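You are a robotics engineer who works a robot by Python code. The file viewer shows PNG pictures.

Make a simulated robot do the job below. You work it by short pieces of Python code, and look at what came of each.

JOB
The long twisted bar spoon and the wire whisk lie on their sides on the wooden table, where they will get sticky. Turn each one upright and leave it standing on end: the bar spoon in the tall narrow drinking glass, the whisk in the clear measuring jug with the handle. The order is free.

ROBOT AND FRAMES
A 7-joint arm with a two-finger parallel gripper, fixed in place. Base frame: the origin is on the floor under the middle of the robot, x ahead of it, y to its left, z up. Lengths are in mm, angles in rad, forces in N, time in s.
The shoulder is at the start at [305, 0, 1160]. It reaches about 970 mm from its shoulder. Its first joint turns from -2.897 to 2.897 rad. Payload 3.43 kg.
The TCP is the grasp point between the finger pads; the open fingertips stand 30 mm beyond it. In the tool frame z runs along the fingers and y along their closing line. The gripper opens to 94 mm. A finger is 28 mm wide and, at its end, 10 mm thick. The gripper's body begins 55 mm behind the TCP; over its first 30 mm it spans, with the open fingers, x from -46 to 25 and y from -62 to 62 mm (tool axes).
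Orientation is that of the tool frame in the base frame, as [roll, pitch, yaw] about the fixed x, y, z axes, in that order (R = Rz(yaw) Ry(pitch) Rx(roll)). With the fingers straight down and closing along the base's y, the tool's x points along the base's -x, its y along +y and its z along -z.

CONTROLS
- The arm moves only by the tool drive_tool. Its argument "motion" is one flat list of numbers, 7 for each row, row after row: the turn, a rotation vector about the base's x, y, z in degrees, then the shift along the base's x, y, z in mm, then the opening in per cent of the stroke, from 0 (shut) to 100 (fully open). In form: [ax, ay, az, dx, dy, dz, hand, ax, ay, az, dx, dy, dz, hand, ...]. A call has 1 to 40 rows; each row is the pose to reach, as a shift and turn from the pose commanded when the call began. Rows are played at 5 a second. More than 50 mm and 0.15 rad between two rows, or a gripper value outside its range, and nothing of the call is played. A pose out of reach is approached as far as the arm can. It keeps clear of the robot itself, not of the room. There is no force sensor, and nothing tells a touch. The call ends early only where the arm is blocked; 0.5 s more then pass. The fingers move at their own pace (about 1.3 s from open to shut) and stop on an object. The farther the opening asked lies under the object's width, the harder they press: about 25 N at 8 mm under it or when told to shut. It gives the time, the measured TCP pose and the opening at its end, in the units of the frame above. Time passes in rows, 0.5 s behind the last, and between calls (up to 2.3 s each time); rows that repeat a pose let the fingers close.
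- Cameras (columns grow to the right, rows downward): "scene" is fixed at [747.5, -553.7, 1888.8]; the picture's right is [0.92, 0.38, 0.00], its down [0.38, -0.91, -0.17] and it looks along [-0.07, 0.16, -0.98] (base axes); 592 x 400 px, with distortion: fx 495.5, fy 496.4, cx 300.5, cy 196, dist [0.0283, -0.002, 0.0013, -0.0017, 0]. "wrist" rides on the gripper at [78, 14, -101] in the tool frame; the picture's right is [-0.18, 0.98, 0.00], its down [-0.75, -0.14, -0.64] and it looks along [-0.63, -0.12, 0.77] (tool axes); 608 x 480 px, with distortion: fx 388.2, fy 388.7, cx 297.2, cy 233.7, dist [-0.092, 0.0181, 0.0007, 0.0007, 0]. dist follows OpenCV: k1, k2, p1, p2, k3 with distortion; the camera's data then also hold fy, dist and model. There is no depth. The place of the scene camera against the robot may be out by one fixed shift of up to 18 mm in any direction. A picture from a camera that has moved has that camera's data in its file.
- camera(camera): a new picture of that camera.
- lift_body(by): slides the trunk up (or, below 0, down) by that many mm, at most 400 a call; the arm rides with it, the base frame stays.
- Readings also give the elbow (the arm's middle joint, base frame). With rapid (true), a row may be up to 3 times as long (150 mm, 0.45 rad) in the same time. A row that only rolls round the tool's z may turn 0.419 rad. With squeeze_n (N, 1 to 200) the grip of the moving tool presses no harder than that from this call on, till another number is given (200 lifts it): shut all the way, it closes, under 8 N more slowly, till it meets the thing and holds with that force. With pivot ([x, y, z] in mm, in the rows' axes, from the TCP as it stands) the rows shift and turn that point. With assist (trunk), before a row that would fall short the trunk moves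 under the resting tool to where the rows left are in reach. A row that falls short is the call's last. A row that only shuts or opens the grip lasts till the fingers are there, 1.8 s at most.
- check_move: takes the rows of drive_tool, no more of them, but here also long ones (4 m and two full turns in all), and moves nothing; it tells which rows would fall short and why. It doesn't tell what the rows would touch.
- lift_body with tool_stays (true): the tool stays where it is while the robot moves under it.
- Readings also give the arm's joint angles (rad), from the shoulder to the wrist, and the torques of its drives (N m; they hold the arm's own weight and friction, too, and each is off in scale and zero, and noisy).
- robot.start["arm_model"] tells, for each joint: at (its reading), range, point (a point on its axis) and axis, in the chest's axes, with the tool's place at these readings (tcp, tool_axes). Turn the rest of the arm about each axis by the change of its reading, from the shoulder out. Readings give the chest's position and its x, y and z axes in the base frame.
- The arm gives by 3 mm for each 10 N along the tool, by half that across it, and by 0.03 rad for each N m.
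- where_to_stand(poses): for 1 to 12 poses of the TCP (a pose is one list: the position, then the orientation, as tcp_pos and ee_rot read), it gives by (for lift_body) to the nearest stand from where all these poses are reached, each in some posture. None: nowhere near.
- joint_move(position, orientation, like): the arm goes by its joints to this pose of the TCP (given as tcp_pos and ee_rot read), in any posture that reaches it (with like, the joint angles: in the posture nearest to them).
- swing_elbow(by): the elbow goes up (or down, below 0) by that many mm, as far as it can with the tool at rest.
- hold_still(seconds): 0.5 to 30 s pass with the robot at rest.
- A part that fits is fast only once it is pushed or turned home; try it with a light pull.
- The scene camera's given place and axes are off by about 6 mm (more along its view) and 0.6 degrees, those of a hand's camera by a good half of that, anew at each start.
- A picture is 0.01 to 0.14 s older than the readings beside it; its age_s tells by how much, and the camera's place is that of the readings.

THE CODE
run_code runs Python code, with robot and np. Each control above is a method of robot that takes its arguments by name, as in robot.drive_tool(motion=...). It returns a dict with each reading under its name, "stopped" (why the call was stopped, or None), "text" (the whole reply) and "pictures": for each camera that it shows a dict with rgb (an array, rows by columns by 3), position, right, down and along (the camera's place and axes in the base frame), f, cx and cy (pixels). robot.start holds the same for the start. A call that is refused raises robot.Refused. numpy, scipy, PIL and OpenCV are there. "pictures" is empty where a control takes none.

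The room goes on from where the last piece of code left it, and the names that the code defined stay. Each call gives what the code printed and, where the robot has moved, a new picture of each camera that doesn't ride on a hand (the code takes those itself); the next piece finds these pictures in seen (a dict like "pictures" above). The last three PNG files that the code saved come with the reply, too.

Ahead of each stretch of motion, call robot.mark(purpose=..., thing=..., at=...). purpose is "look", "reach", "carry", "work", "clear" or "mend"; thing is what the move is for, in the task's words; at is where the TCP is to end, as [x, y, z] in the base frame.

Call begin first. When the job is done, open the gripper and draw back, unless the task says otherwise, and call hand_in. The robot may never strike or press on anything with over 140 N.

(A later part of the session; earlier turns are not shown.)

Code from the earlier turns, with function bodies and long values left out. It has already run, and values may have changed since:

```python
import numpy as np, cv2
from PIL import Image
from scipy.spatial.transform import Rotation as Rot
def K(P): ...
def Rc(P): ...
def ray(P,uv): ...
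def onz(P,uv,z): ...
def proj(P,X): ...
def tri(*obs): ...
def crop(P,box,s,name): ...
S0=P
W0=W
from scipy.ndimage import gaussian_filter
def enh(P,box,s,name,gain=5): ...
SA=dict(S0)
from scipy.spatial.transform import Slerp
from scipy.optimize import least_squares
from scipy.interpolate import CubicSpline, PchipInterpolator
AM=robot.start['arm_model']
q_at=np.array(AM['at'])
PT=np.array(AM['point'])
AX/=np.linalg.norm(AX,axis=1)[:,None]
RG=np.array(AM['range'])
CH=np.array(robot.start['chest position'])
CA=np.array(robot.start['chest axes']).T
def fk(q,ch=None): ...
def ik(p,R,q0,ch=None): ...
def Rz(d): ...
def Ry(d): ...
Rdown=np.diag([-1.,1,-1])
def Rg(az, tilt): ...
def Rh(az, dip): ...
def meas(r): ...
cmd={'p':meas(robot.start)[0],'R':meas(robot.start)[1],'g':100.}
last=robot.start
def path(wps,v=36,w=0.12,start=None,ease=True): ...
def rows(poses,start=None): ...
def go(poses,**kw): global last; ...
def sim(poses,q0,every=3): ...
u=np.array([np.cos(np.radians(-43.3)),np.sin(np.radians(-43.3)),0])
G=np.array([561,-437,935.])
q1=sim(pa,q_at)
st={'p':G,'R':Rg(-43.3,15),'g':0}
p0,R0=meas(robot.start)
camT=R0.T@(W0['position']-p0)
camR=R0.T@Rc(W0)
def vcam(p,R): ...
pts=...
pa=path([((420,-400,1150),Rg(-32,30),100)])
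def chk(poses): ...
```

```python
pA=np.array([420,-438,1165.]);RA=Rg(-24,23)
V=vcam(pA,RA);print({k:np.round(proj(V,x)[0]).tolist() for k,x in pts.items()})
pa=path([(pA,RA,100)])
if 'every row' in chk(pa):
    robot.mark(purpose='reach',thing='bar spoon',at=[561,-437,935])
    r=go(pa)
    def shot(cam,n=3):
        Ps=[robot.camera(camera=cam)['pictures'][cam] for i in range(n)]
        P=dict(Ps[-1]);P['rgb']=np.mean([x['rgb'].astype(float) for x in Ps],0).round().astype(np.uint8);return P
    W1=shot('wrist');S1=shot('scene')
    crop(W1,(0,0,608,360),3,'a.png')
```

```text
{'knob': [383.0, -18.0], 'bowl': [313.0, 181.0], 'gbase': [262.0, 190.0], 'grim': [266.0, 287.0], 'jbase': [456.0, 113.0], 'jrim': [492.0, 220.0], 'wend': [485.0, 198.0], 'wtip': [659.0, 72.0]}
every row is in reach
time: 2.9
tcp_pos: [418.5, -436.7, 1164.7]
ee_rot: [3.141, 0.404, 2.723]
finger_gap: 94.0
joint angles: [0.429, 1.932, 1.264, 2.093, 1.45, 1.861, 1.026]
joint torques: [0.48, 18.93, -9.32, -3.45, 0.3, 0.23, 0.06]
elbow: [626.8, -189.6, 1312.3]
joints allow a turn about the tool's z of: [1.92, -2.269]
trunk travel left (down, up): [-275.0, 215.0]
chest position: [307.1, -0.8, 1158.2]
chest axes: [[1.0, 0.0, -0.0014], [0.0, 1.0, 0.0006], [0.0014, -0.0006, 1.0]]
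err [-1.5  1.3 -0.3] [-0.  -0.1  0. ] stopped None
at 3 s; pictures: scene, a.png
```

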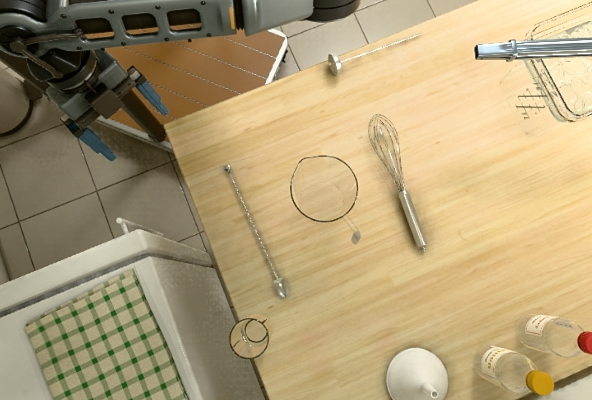

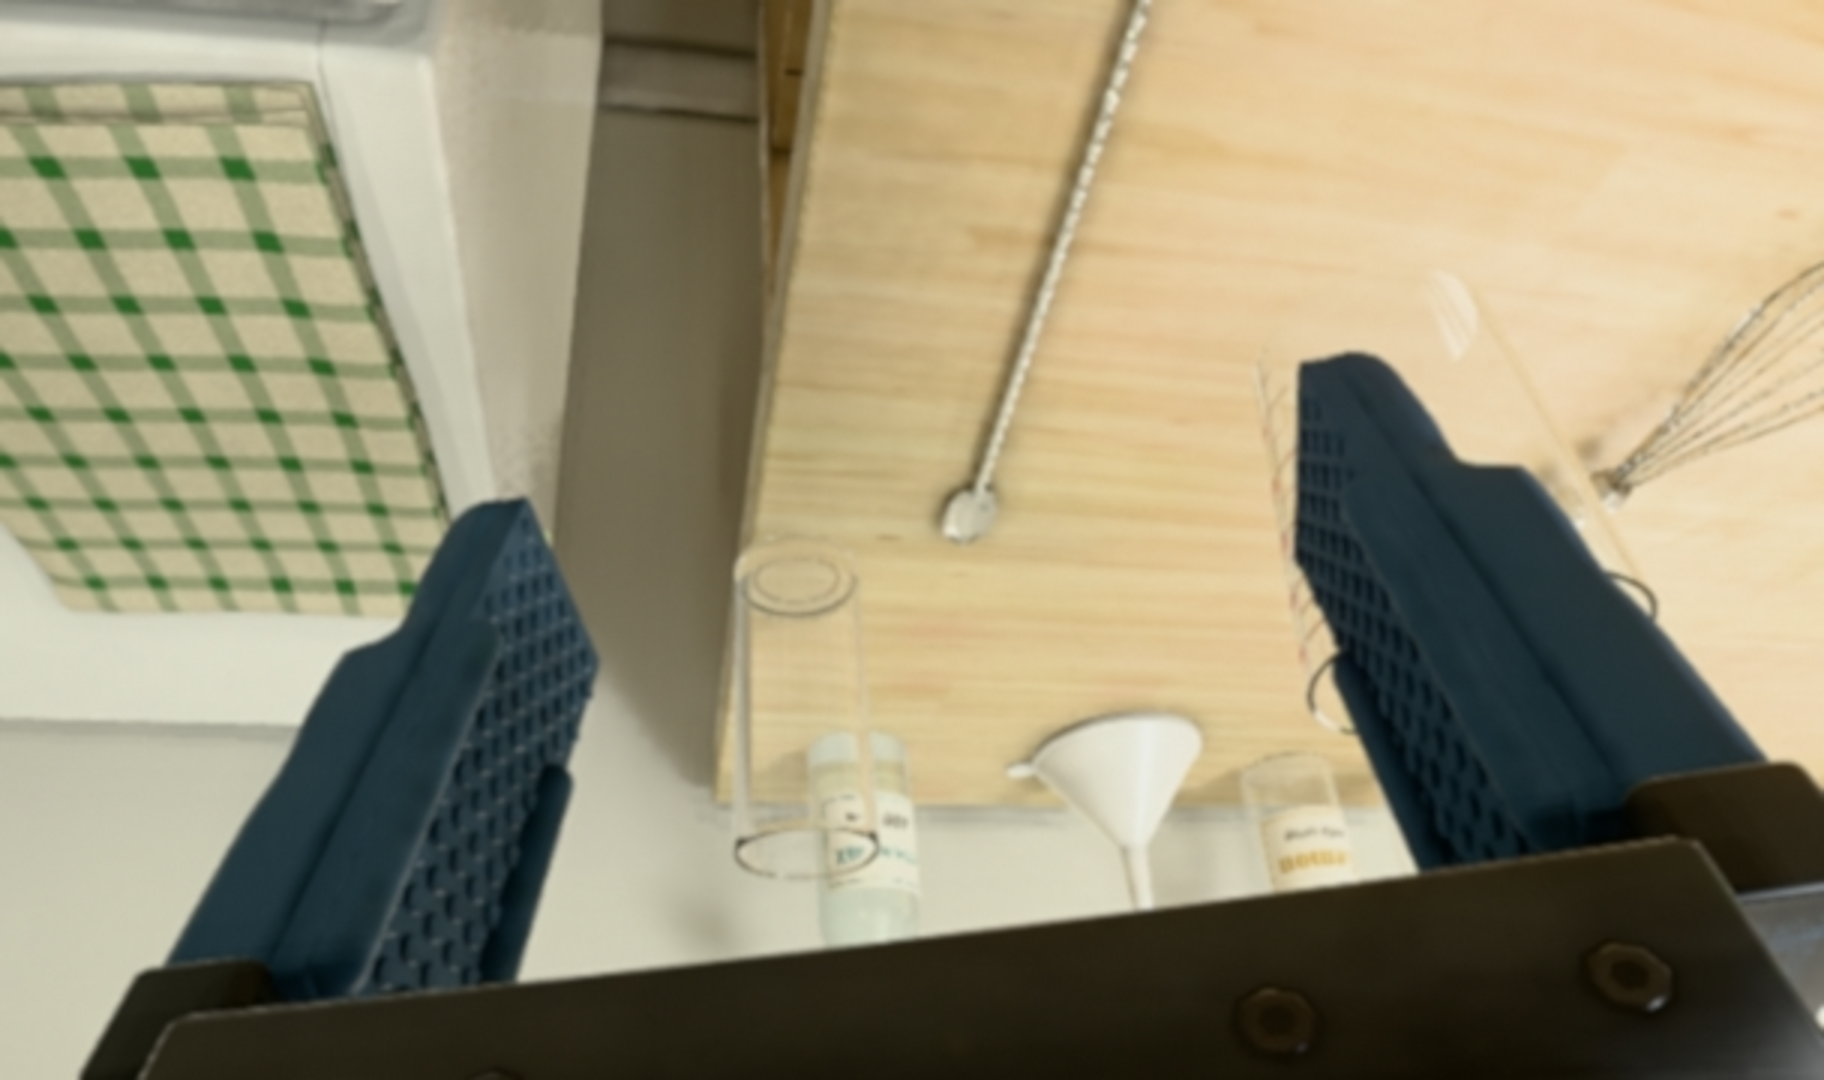

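```python
from PIL import ImageDraw
def cropg(P,box,s,name,step=10,marks=None):
    x0,y0,x1,y1=box
    im=Image.fromarray(P['rgb']).crop(box).resize(((x1-x0)*s,(y1-y0)*s),Image.BICUBIC);d=ImageDraw.Draw(im)
    for x in range((x0//step+1)*step,x1,step):
        X=(x-x0+.5)*s;d.line([(X,0),(X,8)],fill=(255,0,0));d.text((X+2,8),str(x),fill=(255,0,0))
    for y in range((y0//step+1)*step,y1,step):
        Y=(y-y0+.5)*s;d.line([(0,Y),(8,Y)],fill=(255,0,0));d.text((10,Y-5),str(y),fill=(255,0,0))
    if marks is not None:
        for m in marks:
            X=(m[0]-x0+.5)*s;Y=(m[1]-y0+.5)*s;d.ellipse([X-2,Y-2,X+2,Y+2],fill=(255,0,255))
    im.save(name)
cropg(W1,(230,150,350,310),8,'a.png')
cropg(S1,(20,30,200,180),7,'b.png')
cropg(W1,(400,70,608,260),6,'c.png')
```

```text
at 3 s; pictures: a.png, b.png, c.png
```

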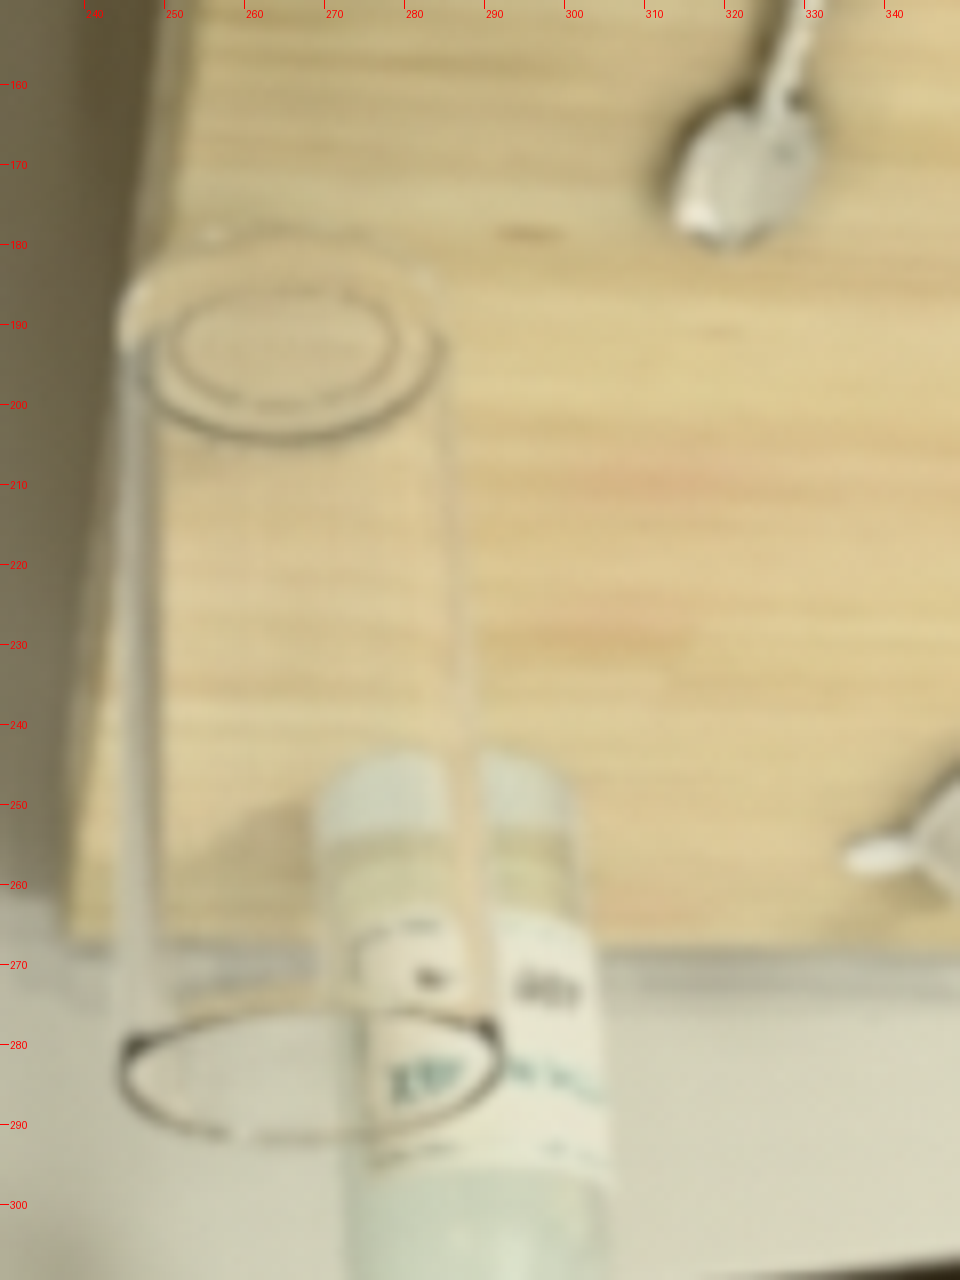

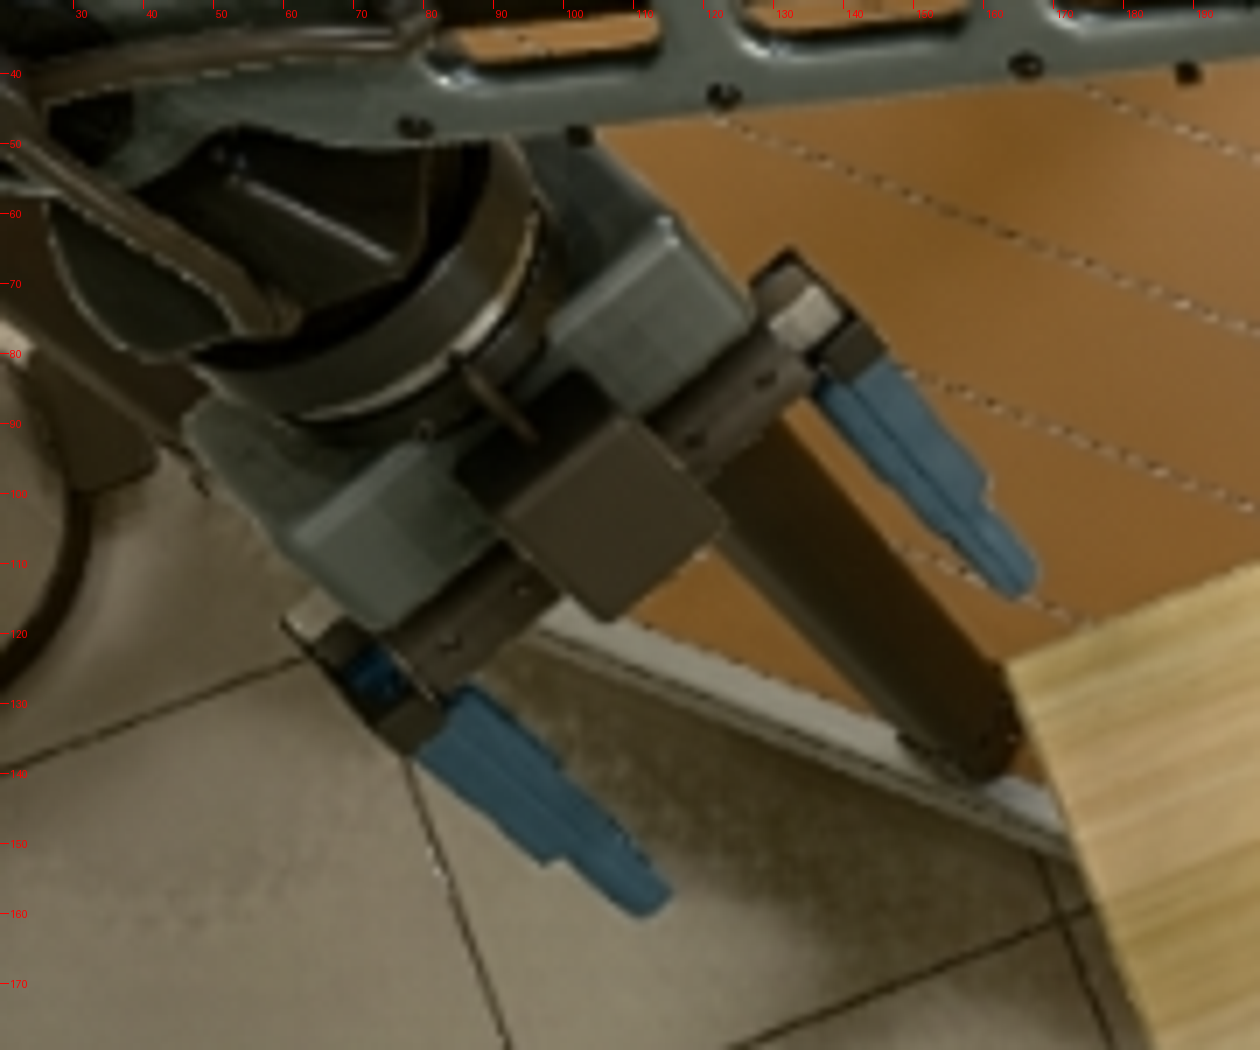

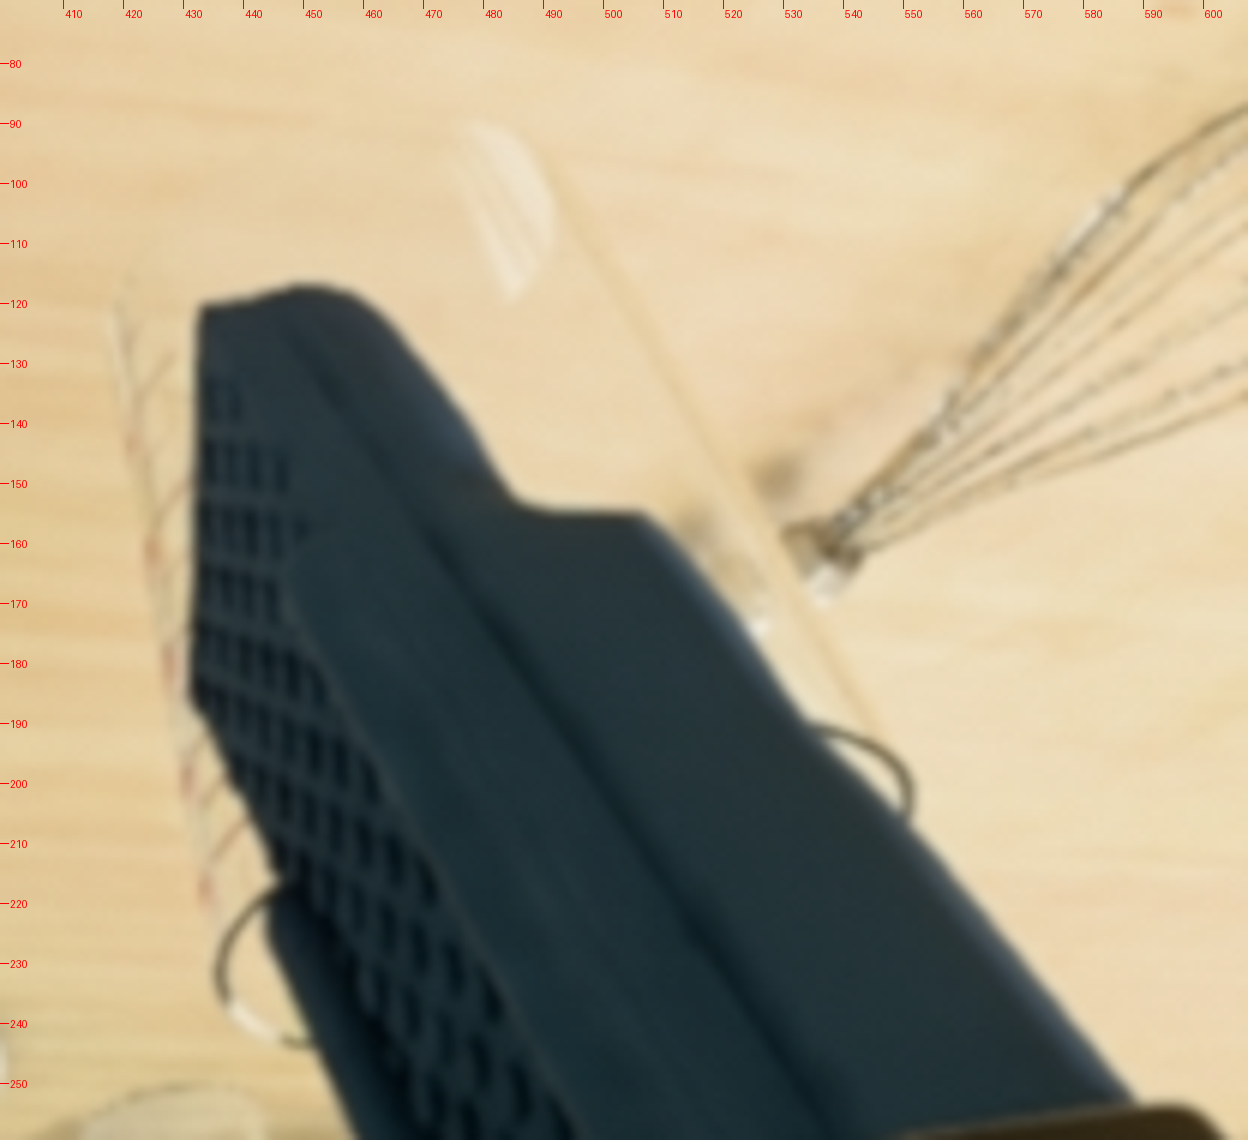

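```python
POSE={'W0':(p0,R0),'W1':meas(r)}
PIC={'W0':W0,'W1':W1}
def camS(x):
    V=dict(S0);V['position']=np.array(S0['position'])+x[:3];M=Rot.from_rotvec(np.radians(x[3:6])).as_matrix()@Rc(S0);V['right'],V['down'],V['along']=M.T;return V
# nominal mount from all pictures
camT=np.mean([POSE[k][1].T@(PIC[k]['position']-POSE[k][0]) for k in PIC],0)
print([POSE[k][1].T@(PIC[k]['position']-POSE[k][0]) for k in PIC])
def camW(x,p,R):
    V=dict(W0);V['position']=np.array(p)+R@(camT+x[6:9]);M=R@Rot.from_rotvec(np.radians(x[9:12])).as_matrix()@camR;V['right'],V['down'],V['along']=M.T;return V
OBS={
'corner':dict(h=0,o=[('S',(163.9,124.5),.6),('W0',(395.9,148.1),1)]),
'knob':dict(h=(6,1.5),o=[('S',(226.3,167.5),.6),('W0',(372.7,258.1),1)]),
'knot':dict(h=0,o=[('S',(270.2,306.8),.6),('W1',(295.3,178.7),.8)]),
'neck':dict(h=(6,3),o=[('S',(277.6,279.8),1),('W1',(326,163),1.2)]),
'grim':dict(h=None,o=[('S',(248.7,338.0),.5),('W1',(268.3,283.5),.7)]),
'gbot':dict(h=None,o=[('S',(255.9,330.2),.7),('W1',(264.8,193),1)]),
'wneck':dict(h=(17,5),o=[('S',(402,191),1),('W1',(538,162),2)]),
'jrim':dict(h=None,o=[('S',(324,188.3),.6),('W1',(492,217.5),3)]),
}
TOOLW=[((1,47,30),(433,120.5)),((-1,47,30),(431,185)),((1,-47,30),(175,166.5)),((-1,-47,30),(199,220))]
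TOOLS=[('W1',(0,52,29),(165,112),2.5),('W1',(0,-52,29),(112.5,157.5),2.5)]
def BA(verbose=True):
    names=list(OBS)
    def cam(x,k): return camS(x) if k=='S' else camW(x,*POSE[k])
    x0=np.r_[np.zeros(12),905,12,30,np.concatenate([tri(*[(cam(np.zeros(12),k),uv) for k,uv,s in OBS[n]['o']])[0] for n in names])]
    def f(x,lab=None):
        res=list(x[:3]/[9,9,11])+list(x[3:6]/.45)+list(x[6:9]/2.5)+list(x[9:12]/.3)+[(x[14]-30)/1.]
        for i,n in enumerate(names):
            X=x[15+3*i:18+3*i];h=OBS[n]['h']
            if h is not None:
                h=(0,.3) if h==0 else h;res.append((X[2]-x[12]-h[0])/h[1])
            for k,uv,s in OBS[n]['o']:
                e=proj(cam(x,k),X)[0]-uv;res+=list(e/s)
                if lab is not None: lab.append((n,k,np.round(e,1).tolist()))
        V=camW(x,np.zeros(3),np.eye(3))
        for X,uv in TOOLW:
            e=proj(V,(X[0]*x[13],X[1],x[14]))[0]-uv;res+=list(e/2.)
            if lab is not None: lab.append(('tip',X,np.round(e,1).tolist()))
        for k,X,uv,s in TOOLS:
            e=proj(camS(x),POSE[k][0]+POSE[k][1]@np.array(X,float))[0]-uv;res+=list(e/s)
            if lab is not None: lab.append(('tipS',k,np.round(e,1).tolist()))
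        return np.array(res)
    s=least_squares(f,x0);x=s.x;sd=np.sqrt(np.diag(np.linalg.inv(s.jac.T@s.jac)));lab=[];f(x,lab)
    if verbose:
        print('cost',s.cost,'scene',x[:3],np.round(x[3:6],2).tolist(),'wrist',x[6:9],np.round(x[9:12],2).tolist(),'zt',x[12],sd[12],'w,tip',x[13:15]);print(lab)
        for i,n in enumerate(names): print(n,x[15+3*i:18+3*i],sd[15+3*i:18+3*i])
    return x,{n:x[15+3*i:18+3*i] for i,n in enumerate(names)}
xc,PTS=BA()
```

```text
[array([ 79. ,  15.5, -99.7]), array([  77.1,   14.2, -101.7])]
cost 6.35385935443204 scene [ 0.1 -1.  -6.3] [-0.06, -0.14, 0.12] wrist [-1.5 -3.3  3.3] [0.12, -0.03, -0.01] zt 903.0503112046715 4.002425584734684 w,tip [13.3 29.2]
[('corner', 'S', [0.0, -0.0]), ('corner', 'W0', [-0.1, -0.0]), ('knob', 'S', [-0.2, 0.3]), ('knob', 'W0', [0.6, 0.1]), ('knot', 'S', [0.2, -0.1]), ('knot', 'W1', [-0.3, -0.1]), ('neck', 'S', [0.3, -0.7]), ('neck', 'W1', [-0.6, 0.7]), ('grim', 'S', [-0.0, 0.0]), ('grim', 'W1', [0.0, -0.0]), ('gbot', 'S', [0.2, -0.1]), ('gbot', 'W1', [-0.3, 0.1]), ('wneck', 'S', [-0.1, 0.6]), ('wneck', 'W1', [1.2, -1.1]), ('jrim', 'S', [-0.0, 0.1]), ('jrim', 'W1', [1.1, -0.1]), ('tip', (1, 47, 30), [-1.2, 1.2]), ('tip', (-1, 47, 30), [-1.0, 0.1]), ('tip', (1, -47, 30), [0.9, -1.5]), ('tip', (-1, -47, 30), [0.7, -0.1]), ('tipS', 'W1', [-1.5, -0.6]), ('tipS', 'W1', [-0.6, -1.7])]
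corner [ 368.9 -367.9  903.1] [2.1 1.7 4. ]
knob [ 524.4 -403.   908.9] [3.  1.9 4. ]
knot [ 713.7 -619.4  903.1] [4.1 3.  4. ]
neck [ 706.7 -565.6  906.8] [4.3 2.8 4.4]
grim [ 705.8 -668.2 1050.3] [3.7 3.1 2.8]
gbot [ 705.9 -668.8  910.7] [4.1 3.4 4.5]
wneck [ 866.4 -316.1  923.7] [6.4 2.9 5. ]
jrim [ 725.6 -392.8 1046.1] [4.3 2.1 4.1]
at 3 s; pictures: none, as the robot has not moved
```

```python
def toolpose(P,r):
    R=Rc(P)@camR.T;pm,Rm=meas(r);p=P['position']-R@np.array([78,14,-101.])
    print('from cam',p,'reading',pm,'cmd',cmd['p'],'rot diff',np.round(Rot.from_matrix(R@Rm.T).as_rotvec(degrees=True),2).tolist())
    return p,R
print(toolpose(W1,r)[0]);print(toolpose(W0,robot.start)[0])
d=PTS['neck']-PTS['knob'];azS=np.degrees(np.arctan2(d[1],d[0]));u=np.array([np.cos(np.radians(azS)),np.sin(np.radians(azS)),0]);print(azS)
G=PTS['knob']+65*u;G[2]=903+30.5
pB=G-22*u+[0,0,62];RB=Rg(azS,3)
V=vcam(pB,RB);print(G,proj(V,[PTS['knob'],PTS['neck'],PTS['knot']]))
pa=path([(pB,RB,42)],v=32,w=0.1)
if 'every row' in chk(pa):
    robot.mark(purpose='reach',thing='bar spoon',at=[float(x) for x in G])
    r=go(pa)
    W2=shot('wrist');S2=shot('scene');toolpose(W2,r);r2=r
    cropg(W2,(0,0,608,360),3,'a.png',20)
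```

```text
from cam [ 419.  -436.5 1165.4] reading [ 418.5 -436.7 1164.7] cmd [ 420. -438. 1165.] rot diff [0.0, 0.16, 0.12]
[ 419.  -436.5 1165.4]
from cam [ 230.5 -446.6 1184.8] reading [ 231.5 -448.1 1186.1] cmd [ 420. -438. 1165.] rot diff [-0.0, -0.0, 0.0]
[ 230.5 -446.6 1184.8]
-41.74819966205373
[ 572.9 -446.2  933.5] [[276.7  16. ]
 [339.8 327.8]
 [306.7 352.6]]
every row is in reach
time: 5.7
tcp_pos: [554.6, -431.3, 997.2]
ee_rot: [3.142, 0.054, 2.411]
finger_gap: 44.9
joint angles: [0.15, 1.623, 1.497, 1.967, 1.55, 1.607, 1.756]
joint torques: [-0.08, 21.76, -10.5, -0.15, 0.02, -0.03, 0.12]
elbow: [700.4, -99.1, 1186.5]
joints allow a turn about the tool's z of: [1.222, -4.712]
trunk travel left (down, up): [-275.0, 215.0]
chest position: [307.3, -0.7, 1158.8]
chest axes: [[1.0, 0.0001, -0.0015], [-0.0001, 1.0, 0.0004], [0.0015, -0.0004, 1.0]]
err [-1.9  0.3  1.7] [-0.1 -0.1 -0.1] stopped None
from cam [ 554.1 -430.5  997.4] reading [ 554.6 -431.3  997.2] cmd [ 556.5 -431.6  995.5] rot diff [-0.02, 0.14, 0.02]
at 6 s; pictures: scene, a.png
```

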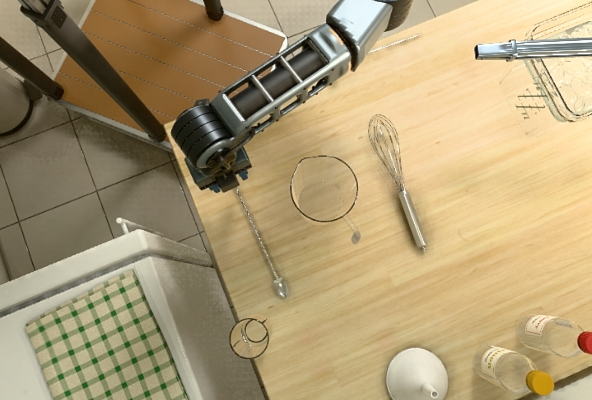

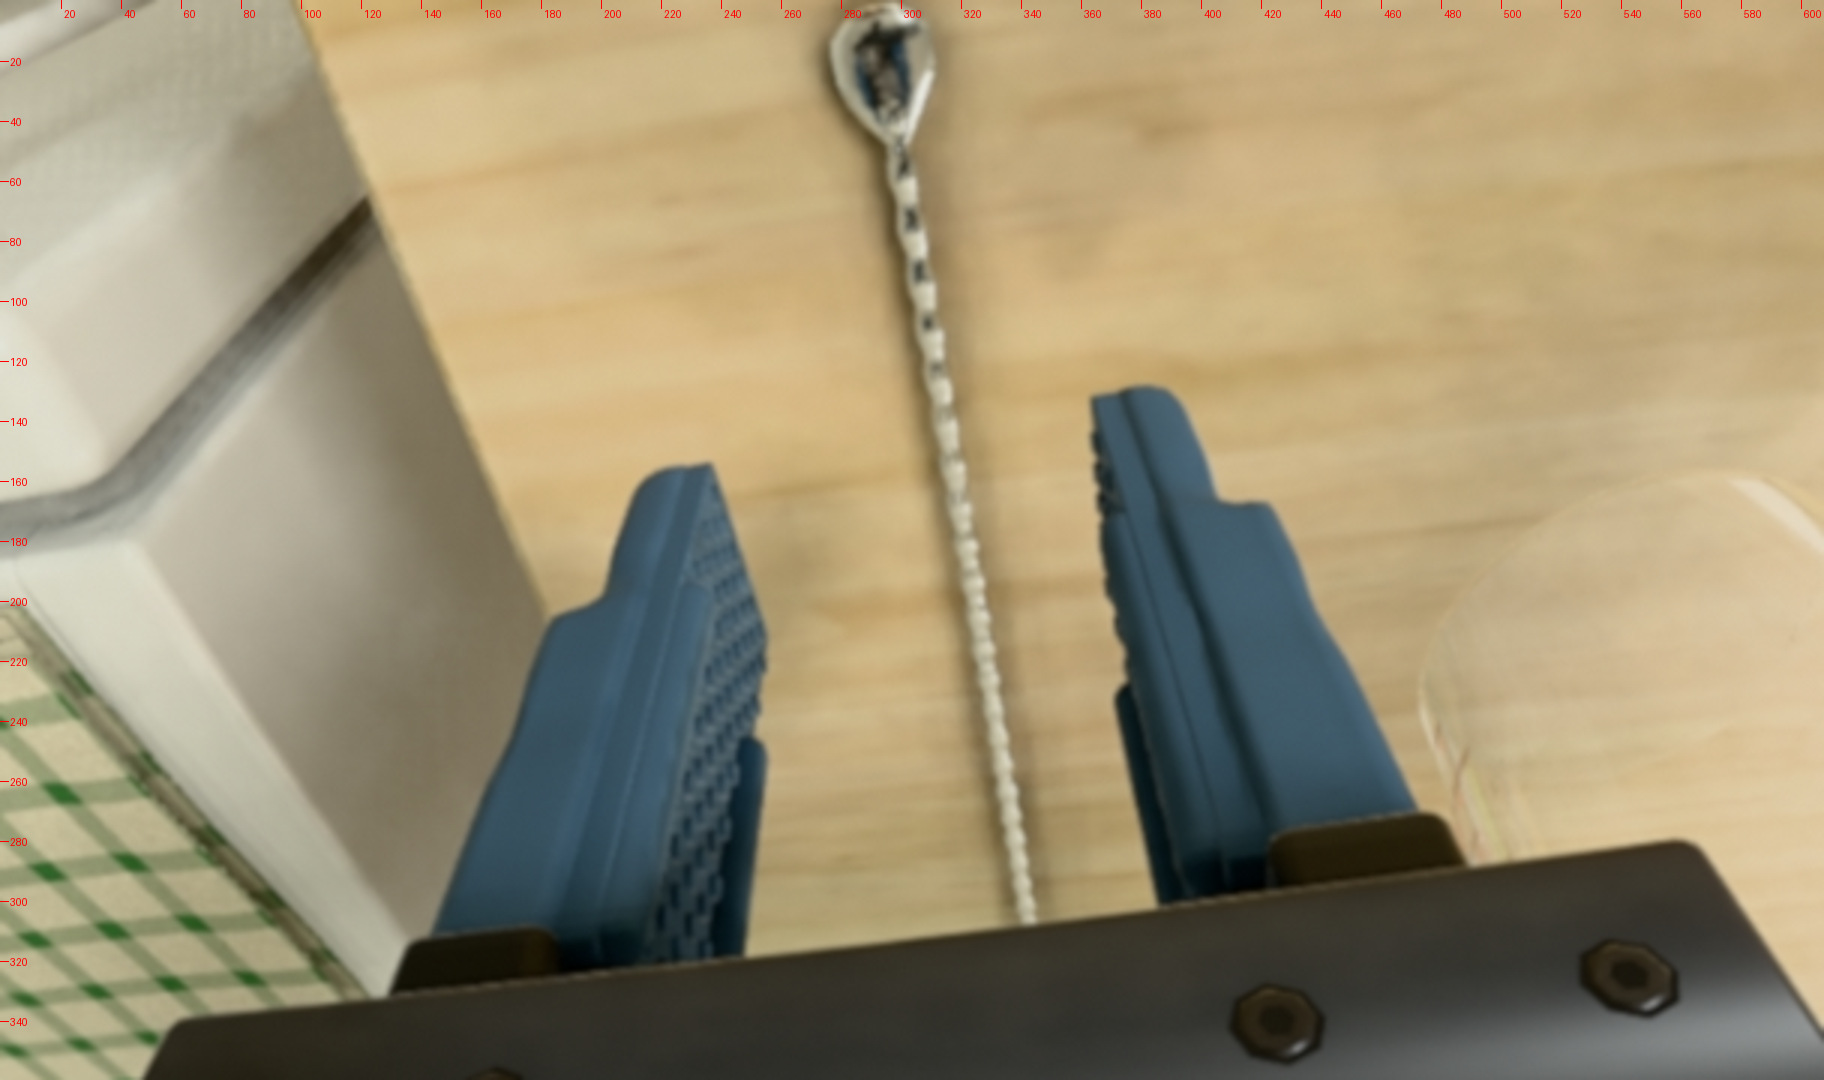

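```python
camT=np.array([78,14,-101.])
def avgpose(P,r):
    R=Rc(P)@camR.T;pm,Rm=meas(r);p=P['position']-R@camT
    return (p+pm)/2,Rot.from_matrix([R,Rm]).mean().as_matrix()
POSE['W0']=avgpose(W0,robot.start)
POSE['W1']=((POSE['W1'][0]+W1['position']-Rc(W1)@camR.T@camT)/2,Rot.from_matrix([POSE['W1'][1],Rc(W1)@camR.T]).mean().as_matrix())
POSE['W2']=avgpose(W2,r2);PIC['W2']=W2
OBS['knob']['o'].append(('W2',(293.5,18.5),2.5));OBS['knob']['h']=(7.5,1)
TOOLW+= [((1,22.45,30),(363.5,132)),((1,-22.45,30),(236.5,154)),((-1,-22.45,30),(255,211))]
xc,PTS=BA()
from scipy.ndimage import map_coordinates
def ortho(V,img,z,org,ex,ey,nx,ny,res):
    a,b=np.meshgrid(np.arange(nx)*res,np.arange(ny)*res)
    X=np.array(org,float)[None,None,:]+a[...,None]*ex+b[...,None]*ey;X[...,2]=z
    uv=proj(V,X.reshape(-1,3)).reshape(ny,nx,2).astype(np.float32)
    return cv2.remap(img,uv[...,0],uv[...,1],cv2.INTER_CUBIC),uv
n_=np.array([-u[1],u[0],0])
org=PTS['knob']-30*u-90*n_
ims=[ortho(V,I['rgb'],xc[12],org,n_,u,400,500,0.55)[0] for V,I in [(camS(xc),SA),(camW(xc,*POSE['W1']),W1),(camW(xc,*POSE['W2']),W2),(camW(xc,*POSE['W0']),W0)]]
def hp(i):
    g=i.astype(float).mean(2);return np.clip(128+6*(g-gaussian_filter(g,20)),0,255).astype(np.uint8)
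Image.fromarray(np.vstack([np.hstack(ims),np.hstack([np.dstack([hp(i)]*3) for i in ims])])).save('a.png')
```

```text
cost 8.358728221880114 scene [ 2.1 -1.9  0.8] [-0.1, -0.29, 0.02] wrist [-1.5 -2.3  3.8] [0.13, -0.1, 0.04] zt 899.8454750540195 3.271458308103056 w,tip [13.3 29. ]
[('corner', 'S', [0.1, -0.1]), ('corner', 'W0', [-0.2, -0.1]), ('knob', 'S', [-0.2, 0.2]), ('knob', 'W0', [0.4, 0.9]), ('knob', 'W2', [-0.6, -0.9]), ('knot', 'S', [0.2, 0.0]), ('knot', 'W1', [-0.2, -0.3]), ('neck', 'S', [0.3, -0.7]), ('neck', 'W1', [-0.6, 0.6]), ('grim', 'S', [0.0, -0.0]), ('grim', 'W1', [-0.0, 0.0]), ('gbot', 'S', [0.1, -0.1]), ('gbot', 'W1', [-0.3, 0.0]), ('wneck', 'S', [-0.1, 0.6]), ('wneck', 'W1', [1.3, -1.1]), ('jrim', 'S', [-0.0, 0.1]), ('jrim', 'W1', [1.4, -0.1]), ('tip', (1, 47, 30), [-1.0, 1.0]), ('tip', (-1, 47, 30), [-0.8, -0.0]), ('tip', (1, -47, 30), [0.5, -1.5]), ('tip', (-1, -47, 30), [0.4, -0.1]), ('tip', (1, 22.45, 30), [-1.9, 0.6]), ('tip', (1, -22.45, 30), [1.8, -0.4]), ('tip', (-1, -22.45, 30), [1.5, 0.1]), ('tipS', 'W1', [-2.6, -0.9]), ('tipS', 'W1', [-1.2, -2.2])]
corner [ 370.3 -367.   899.9] [1.4 1.3 3.3]
knob [ 527.4 -402.7  907. ] [1.2 1.1 3.3]
knot [ 718.  -621.7  899.9] [2.5 2.2 3.3]
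neck [ 710.9 -567.4  903.9] [2.8 2.2 3.7]
grim [ 709.5 -670.7 1049.2] [2.4 2.3 2.6]
gbot [ 709.9 -671.4  908.1] [2.6 2.6 3.9]
wneck [ 872.6 -315.3  920.6] [4.  2.4 4.5]
jrim [ 729.8 -392.6 1044.7] [2.6 1.8 4. ]
at 6 s; pictures: a.png
```

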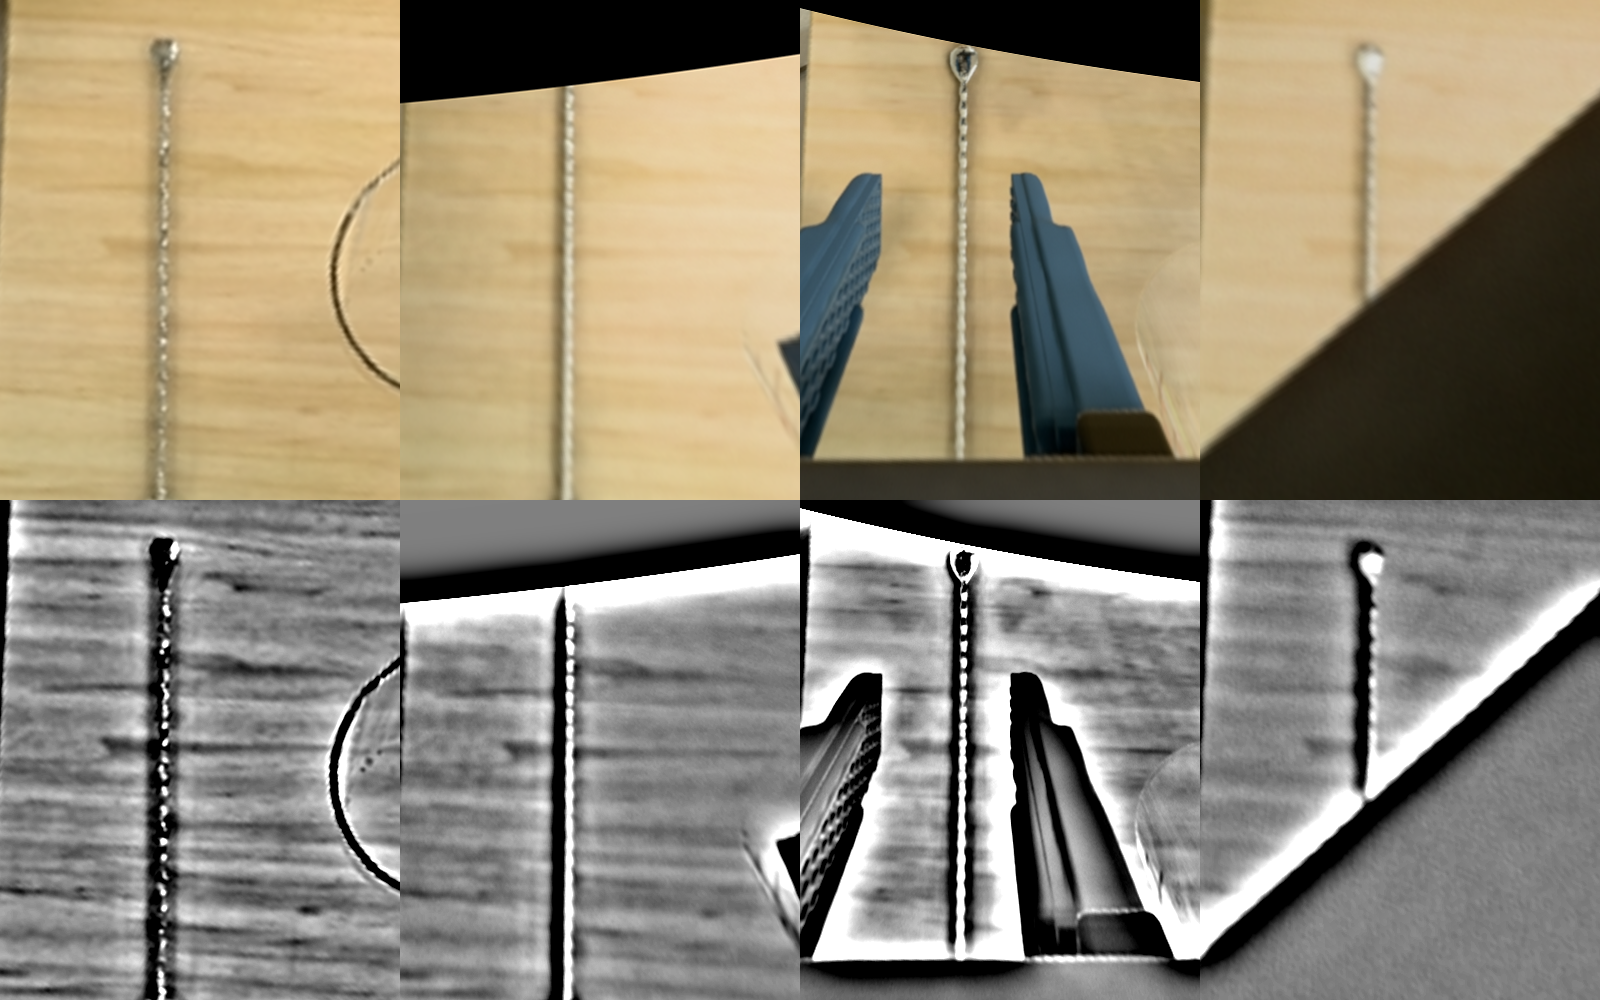

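```python
def mhp(i,m,s1,s2):
    g=i.astype(float);g=np.log(g[...,2]+1)-0.5*np.log(g[...,0]+1);m=m.astype(float)
    f=lambda s:gaussian_filter(g*m,s)/(gaussian_filter(m,s)+1e-6)
    return (f(s1)-f(s2))*m
from scipy.ndimage import binary_erosion
views=[('S',camS(xc),SA),('W1',camW(xc,*POSE['W1']),W1),('W2',camW(xc,*POSE['W2']),W2),('W0',camW(xc,*POSE['W0']),W0)]
org=PTS['knob']-30*u-90*n_;res=.55
O={};UV={};M={}
for k,V,I in views:
    o,uv=ortho(V,I['rgb'],xc[12],org,n_,u,480,500,res);UV[k]=uv
    m=(o[...,0]>140)&(o[...,0].astype(int)-o[...,2]>35);m[:,148:186]=False;m[:,:16]=False
    m=binary_erosion(m,iterations=5);M[k]=m;O[k]=mhp(o,m,2.5,10)
Image.fromarray(np.clip(128+5000*np.hstack([O[k] for k in O]),0,255).astype(np.uint8)).save('a.png')
def match(a,b,cx,cy,hw=22,hh=24,sx=6,sy=9):
    A=O[a][cy-hh:cy+hh,cx-hw:cx+hw];mA=M[a][cy-hh:cy+hh,cx-hw:cx+hw];C=np.full((2*sy+1,2*sx+1),-1.)
    for dy in range(-sy,sy+1):
        for dx in range(-sx,sx+1):
            B=O[b][cy-hh+dy:cy+hh+dy,cx-hw+dx:cx+hw+dx]
            if B.shape!=A.shape: continue
            m=mA&M[b][cy-hh+dy:cy+hh+dy,cx-hw+dx:cx+hw+dx]
            if m.mean()<.55: continue
            C[dy+sy,dx+sx]=np.corrcoef(A[m],B[m])[0,1]
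    j,i=np.unravel_index(C.argmax(),C.shape)
    if C.max()<.6 or j in(0,2*sy): return None
    fy=(C[j-1,i]-C[j+1,i])/(2*(C[j-1,i]-2*C[j,i]+C[j+1,i]))
    return i-sx,round(j-sy+fy,1),round(C.max(),2)
MT=[]
for cy in range(90,440,42):
    for cx in (45,120,215,300,370):
        o={k:match('W2',k,cx,cy) for k in('S','W1','W0')}
        if any(o.values()): print(cx,cy,o);MT.append((cx,cy,o))
```

```text
45 90 {'S': (np.int64(0), np.float64(-4.5), np.float64(0.98)), 'W1': None, 'W0': (np.int64(3), np.float64(-2.4), np.float64(0.95))}
120 90 {'S': (np.int64(0), np.float64(-4.9), np.float64(0.98)), 'W1': None, 'W0': (np.int64(3), np.float64(-2.4), np.float64(0.95))}
215 90 {'S': (np.int64(1), np.float64(-4.8), np.float64(0.97)), 'W1': (np.int64(3), np.float64(1.8), np.float64(0.95)), 'W0': (np.int64(3), np.float64(-2.3), np.float64(0.95))}
300 90 {'S': (np.int64(4), np.float64(-4.8), np.float64(0.98)), 'W1': (np.int64(4), np.float64(1.4), np.float64(0.96)), 'W0': (np.int64(3), np.float64(-1.8), np.float64(0.89))}
370 90 {'S': (np.int64(6), np.float64(-4.7), np.float64(0.95)), 'W1': (np.int64(4), np.float64(1.4), np.float64(0.98)), 'W0': (np.int64(1), np.float64(-1.5), np.float64(0.65))}
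45 132 {'S': (np.int64(-2), np.float64(-4.2), np.float64(0.99)), 'W1': (np.int64(5), np.float64(1.6), np.float64(0.97)), 'W0': (np.int64(-3), np.float64(-2.8), np.float64(0.98))}
120 132 {'S': (np.int64(-1), np.float64(-4.4), np.float64(0.93)), 'W1': (np.int64(4), np.float64(1.0), np.float64(0.93)), 'W0': (np.int64(0), np.float64(-3.0), np.float64(0.92))}
215 132 {'S': (np.int64(4), np.float64(-3.0), np.float64(0.88)), 'W1': (np.int64(5), np.float64(2.1), np.float64(0.87)), 'W0': (np.int64(6), np.float64(-1.7), np.float64(0.91))}
300 132 {'S': (np.int64(4), np.float64(-4.1), np.float64(0.97)), 'W1': (np.int64(1), np.float64(1.3), np.float64(0.96)), 'W0': (np.int64(-2), np.float64(-2.0), np.float64(0.91))}
370 132 {'S': (np.int64(5), np.float64(-4.3), np.float64(0.95)), 'W1': (np.int64(4), np.float64(1.5), np.float64(0.97)), 'W0': None}
45 174 {'S': (np.int64(-3), np.float64(-3.7), np.float64(0.98)), 'W1': (np.int64(-2), np.float64(1.3), np.float64(0.97)), 'W0': (np.int64(-3), np.float64(-2.7), np.float64(0.95))}
120 174 {'S': (np.int64(1), np.float64(-3.4), np.float64(0.94)), 'W1': (np.int64(4), np.float64(1.3), np.float64(0.93)), 'W0': (np.int64(2), np.float64(-2.5), np.float64(0.88))}
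215 174 {'S': (np.int64(2), np.float64(-3.0), np.float64(0.97)), 'W1': (np.int64(3), np.float64(2.4), np.float64(0.97)), 'W0': (np.int64(1), np.float64(-0.9), np.float64(0.95))}
300 174 {'S': (np.int64(4), np.float64(-3.3), np.float64(0.98)), 'W1': (np.int64(2), np.float64(1.6), np.float64(0.98)), 'W0': (np.int64(-6), np.float64(-2.7), np.float64(0.85))}
370 174 {'S': None, 'W1': (np.int64(5), np.float64(1.9), np.float64(0.86)), 'W0': None}
120 216 {'S': (np.int64(-1), np.float64(-3.2), np.float64(0.93)), 'W1': (np.int64(-1), np.float64(1.2), np.float64(0.9)), 'W0': (np.int64(4), np.float64(-1.9), np.float64(0.87))}
300 216 {'S': (np.int64(2), np.float64(-3.1), np.float64(0.98)), 'W1': (np.int64(3), np.float64(1.7), np.float64(0.96)), 'W0': None}
370 216 {'S': None, 'W1': (np.int64(3), np.float64(2.4), np.float64(0.94)), 'W0': None}
120 258 {'S': (np.int64(0), np.float64(-2.2), np.float64(0.99)), 'W1': (np.int64(3), np.float64(1.9), np.float64(0.99)), 'W0': (np.int64(2), np.float64(-1.5), np.float64(0.98))}
300 258 {'S': (np.int64(0), np.float64(-2.3), np.float64(0.91)), 'W1': (np.int64(6), np.float64(2.5), np.float64(0.85)), 'W0': None}
370 258 {'S': (np.int64(5), np.float64(-0.9), np.float64(0.63)), 'W1': (np.int64(6), np.float64(2.6), np.float64(0.88)), 'W0': None}
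120 300 {'S': (np.int64(-2), np.float64(-2.0), np.float64(0.96)), 'W1': (np.int64(2), np.float64(2.2), np.float64(0.96)), 'W0': (np.int64(-3), np.float64(-1.8), np.float64(0.91))}
370 300 {'S': None, 'W1': (np.int64(5), np.float64(3.7), np.float64(0.84)), 'W0': None}
120 342 {'S': (np.int64(4), np.float64(-1.4), np.float64(0.93)), 'W1': (np.int64(4), np.float64(2.4), np.float64(0.92)), 'W0': (np.int64(-3), np.float64(-2.5), np.float64(0.78))}
370 342 {'S': (np.int64(-6), np.float64(-3.0), np.float64(0.71)), 'W1': (np.int64(5), np.float64(3.1), np.float64(0.68)), 'W0': None}
120 384 {'S': (np.int64(0), np.float64(-0.9), np.float64(0.9)), 'W1': (np.int64(3), np.float64(2.8), np.float64(0.91)), 'W0': None}
45 426 {'S': (np.int64(0), np.float64(0.6), np.float64(0.96)), 'W1': (np.int64(2), np.float64(3.4), np.float64(0.96)), 'W0': None}
120 426 {'S': (np.int64(0), np.float64(-0.6), np.float64(0.9)), 'W1': (np.int64(1), np.float64(3.4), np.float64(0.93)), 'W0': None}
at 6 s; pictures: a.png
```

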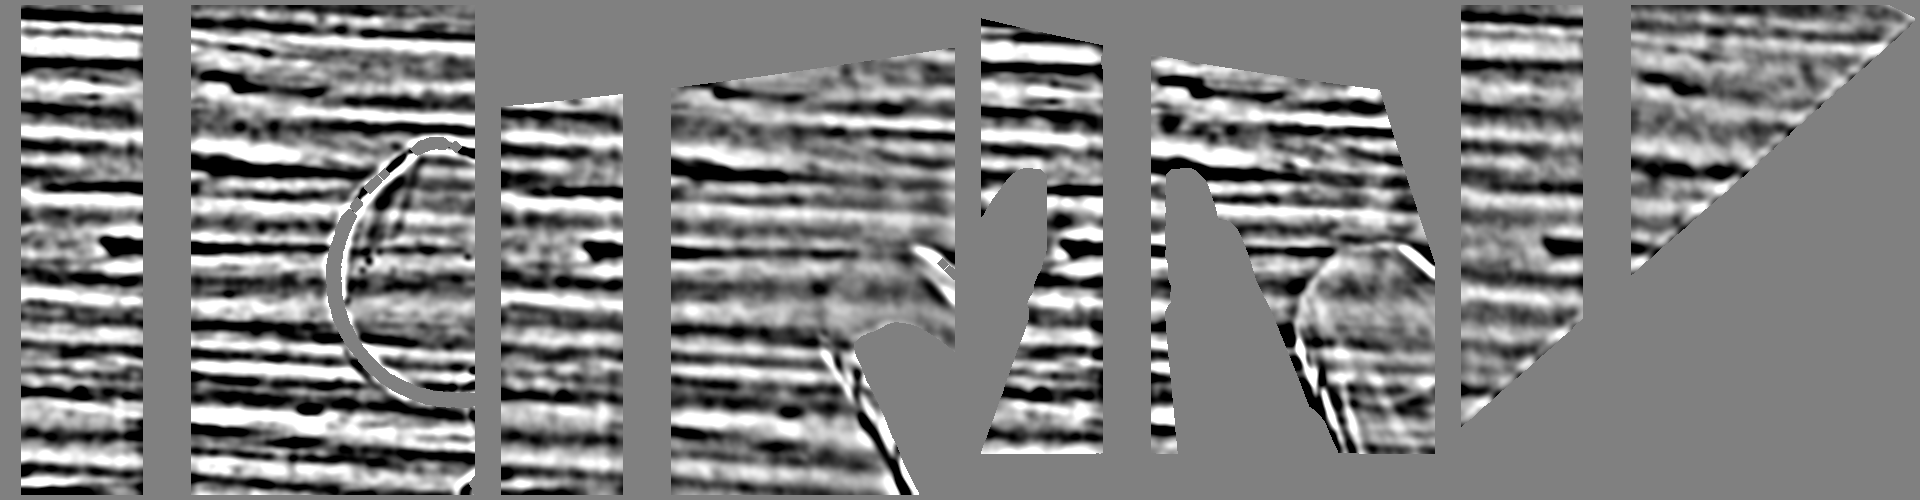

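```python
def at(uv,x,y): return np.array([map_coordinates(uv[...,i],[[y],[x]],order=1)[0] for i in (0,1)],float)
PAIRS=[]
for cx,cy,o in MT:
    for k,m in o.items():
        if m and m[2]>.88: PAIRS.append(('W2',at(UV['W2'],cx,cy),k,at(UV[k],cx+m[0],cy+m[1])))
EXTRA=[]
def BA2(verbose=True):
    names=list(OBS);pk=list(POSE);npn=len(names)
    def cams(x):
        C={'S':camS(x)}
        for j,k in enumerate(pk):
            e=x[15+3*npn+6*j:21+3*npn+6*j];C[k]=camW(x,POSE[k][0]+e[:3],Rot.from_rotvec(np.radians(e[3:])).as_matrix()@POSE[k][1])
        return C
    x0=np.r_[np.zeros(12),901,13,30,np.zeros(3*npn+6*len(pk))];C=cams(x0)
    x0[15:15+3*npn]=np.concatenate([tri(*[(C[k],uv) for k,uv,s in OBS[n]['o']])[0] for n in names])
    def f(x,lab=None):
        C=cams(x)
        res=list(x[:3]/[9,9,11])+list(x[3:6]/.45)+list(x[6:9]/2.5)+list(x[9:12]/.3)+[(x[14]-30)/.5,(x[13]-14)/.7]
        res+=list((x[15+3*npn:].reshape(-1,6)/[.7,.7,.7,.1,.1,.1]).ravel())
        for i,n in enumerate(names):
            X=x[15+3*i:18+3*i];h=OBS[n]['h']
            if h is not None:
                h=(0,.3) if h==0 else h;res.append((X[2]-x[12]-h[0])/h[1])
            for k,uv,s in OBS[n]['o']:
                e=proj(C[k],X)[0]-uv;res+=list(e/s)
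                if lab is not None: lab.append((n,k,np.round(e,1).tolist()))
        for a,ua,b,ub in PAIRS:
            e=onz(C[a],ua,x[12])-onz(C[b],ub,x[12]);res+=[e@u/.4,e@n_/2.]
        V=camW(x,np.zeros(3),np.eye(3))
        for X,uv in TOOLW:
            e=proj(V,(X[0]*x[13],X[1],x[14]))[0]-uv;res+=list(e/2.)
            if lab is not None: lab.append(('tip',X,np.round(e,1).tolist()))
        for k,X,uv,s in TOOLS:
            e=proj(camS(x),POSE[k][0]+POSE[k][1]@np.array(X,float))[0]-uv;res+=list(e/s)
            if lab is not None: lab.append(('tipS',k,np.round(e,1).tolist()))
        return np.array(res)
    s=least_squares(f,x0);x=s.x;cov=np.linalg.inv(s.jac.T@s.jac);sd=np.sqrt(np.diag(cov));lab=[];f(x,lab)
    if verbose:
        print('cost',s.cost,'scene',x[:3],np.round(x[3:6],2).tolist(),'wrist',x[6:9],np.round(x[9:12],2).tolist(),'zt',x[12],sd[12],'w,tip',x[13:15]);print(lab)
        for i,n in enumerate(names): print(n,x[15+3*i:18+3*i],sd[15+3*i:18+3*i])
    return x,{n:x[15+3*i:18+3*i] for i,n in enumerate(names)},cams(x)
xc,PTS,C=BA2();zt=xc[12]
for uv,h in [((293.5,18.5),7.5),((300.5,55),7),((312,120),6.5),((325,200),6),((341.5,303),5)]:
    X=onz(C['W2'],uv,zt+h);print(X, POSE['W2'][1].T@(X-POSE['W2'][0]))
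print('knob dia',np.linalg.norm(onz(C['W2'],(276.5,18),zt+7.5)-onz(C['W2'],(311,15),zt+7.5)),'rod',np.linalg.norm(onz(C['W2'],(309,120),zt+7)-onz(C['W2'],(316.5,119),zt+7)))
print('bowl tip',onz(C['W1'],(319.5,179.5),zt+6),onz(C['S'],(283,298.3),zt+6))
```

```text
cost 27.512665407860208 scene [-0.4 -2.  -3.9] [-0.2, -0.45, -0.08] wrist [-1.1 -1.8  3.6] [0.3, -0.02, 0.1] zt 898.4977895104885 1.403913824502317 w,tip [13.5 29.6]
[('corner', 'S', [-0.3, -0.6]), ('corner', 'W0', [-0.5, 0.8]), ('knob', 'S', [-0.3, -0.4]), ('knob', 'W0', [0.6, 0.7]), ('knob', 'W2', [-0.7, 1.9]), ('knot', 'S', [-0.0, -0.1]), ('knot', 'W1', [-0.0, 0.1]), ('neck', 'S', [0.2, -0.8]), ('neck', 'W1', [-0.5, 0.8]), ('grim', 'S', [-0.1, 0.1]), ('grim', 'W1', [0.2, -0.0]), ('gbot', 'S', [-0.0, 0.0]), ('gbot', 'W1', [0.0, -0.0]), ('wneck', 'S', [0.0, 0.3]), ('wneck', 'W1', [0.4, -0.7]), ('jrim', 'S', [0.0, -0.0]), ('jrim', 'W1', [-0.1, 0.0]), ('tip', (1, 47, 30), [-1.8, 0.9]), ('tip', (-1, 47, 30), [-1.4, 0.5]), ('tip', (1, -47, 30), [1.2, -1.9]), ('tip', (-1, -47, 30), [1.3, 0.1]), ('tip', (1, 22.45, 30), [-2.4, 0.5]), ('tip', (1, -22.45, 30), [2.0, -0.6]), ('tip', (-1, -22.45, 30), [1.9, 0.3]), ('tipS', 'W1', [-3.3, -2.5]), ('tipS', 'W1', [-2.2, -3.5])]
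corner [ 371.6 -368.2  898.4] [1.2 1.2 1.4]
knob [ 527.9 -403.5  905.2] [1.2 1.  1.6]
knot [ 717.8 -623.2  898.5] [1.8 1.6 1.4]
neck [ 711.  -568.9  901.7] [2.2 1.8 2.4]
grim [ 709.2 -671.8 1048. ] [1.7 1.6 1.6]
gbot [ 709.8 -673.1  905.9] [1.9 1.9 2.5]
wneck [ 872.9 -317.   918. ] [2.9 2.2 3.3]
jrim [ 730.1 -394.5 1042.5] [1.8 1.6 3.6]
[ 527.6 -402.5  906. ] [43.7  3.4 89.1]
[ 539.8 -413.3  905.5] [27.4  3.5 90.4]
[ 564.9 -436.   905. ] [-6.3  3.3 92.7]
[ 604.4 -472.6  904.5] [-60.1   2.5  96.1]
[ 682.7 -544.8  903.5] [-166.3    0.9  102.8]
knob dia 15.105283364414648 rod 3.89878829049575
bowl tip [ 734.  -592.6  904.5] [ 734.6 -598.8  904.5]
at 6 s; pictures: none, as the robot has not moved
```

```python
azS=-42.7;u2=np.array([np.cos(np.radians(azS)),np.sin(np.radians(azS)),0])
G=np.array([575.5,-445.8,930.2]);RG_=Rg(azS,0)
off=np.array([2,-.5,-1.5])
pa=path([(G+off+[0,0,22]-3*u2,RG_,30),(G+off,RG_,24)],v=18)
print(len(pa))
r=go(pa);W3=shot('wrist');r3=r;toolpose(W3,r)
V=camW(xc,*avgpose(W3,r))
cropg(W3,(150,0,470,330),4,'a.png',20,marks=proj(V,[(539.8,-413.3,905.5),(564.9,-436,905),(604.4,-472.6,904.5)]))
```

```text
7
time: 8.2
tcp_pos: [575.4, -444.1, 931.5]
ee_rot: [-3.138, 0.004, 2.396]
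finger_gap: 22.9
joint angles: [0.168, 1.527, 1.588, 1.859, 1.621, 1.562, 1.861]
joint torques: [0.09, 22.68, -11.46, 0.78, -0.04, -0.08, 0.14]
elbow: [695.7, -105.5, 1142.0]
joints allow a turn about the tool's z of: [1.047, -4.887]
trunk travel left (down, up): [-275.0, 215.0]
chest position: [307.3, -0.7, 1158.4]
chest axes: [[1.0, 0.0, -0.0015], [0.0, 1.0, 0.0004], [0.0015, -0.0004, 1.0]]
err [-2.1  2.2  2.8] [-0.3 -0.  -0. ] stopped None
from cam [ 575.8 -444.9  930.8] reading [ 575.4 -444.1  931.5] cmd [ 577.5 -446.3  928.7] rot diff [0.13, 0.08, 0.08]
at 8 s; pictures: scene, a.png
```

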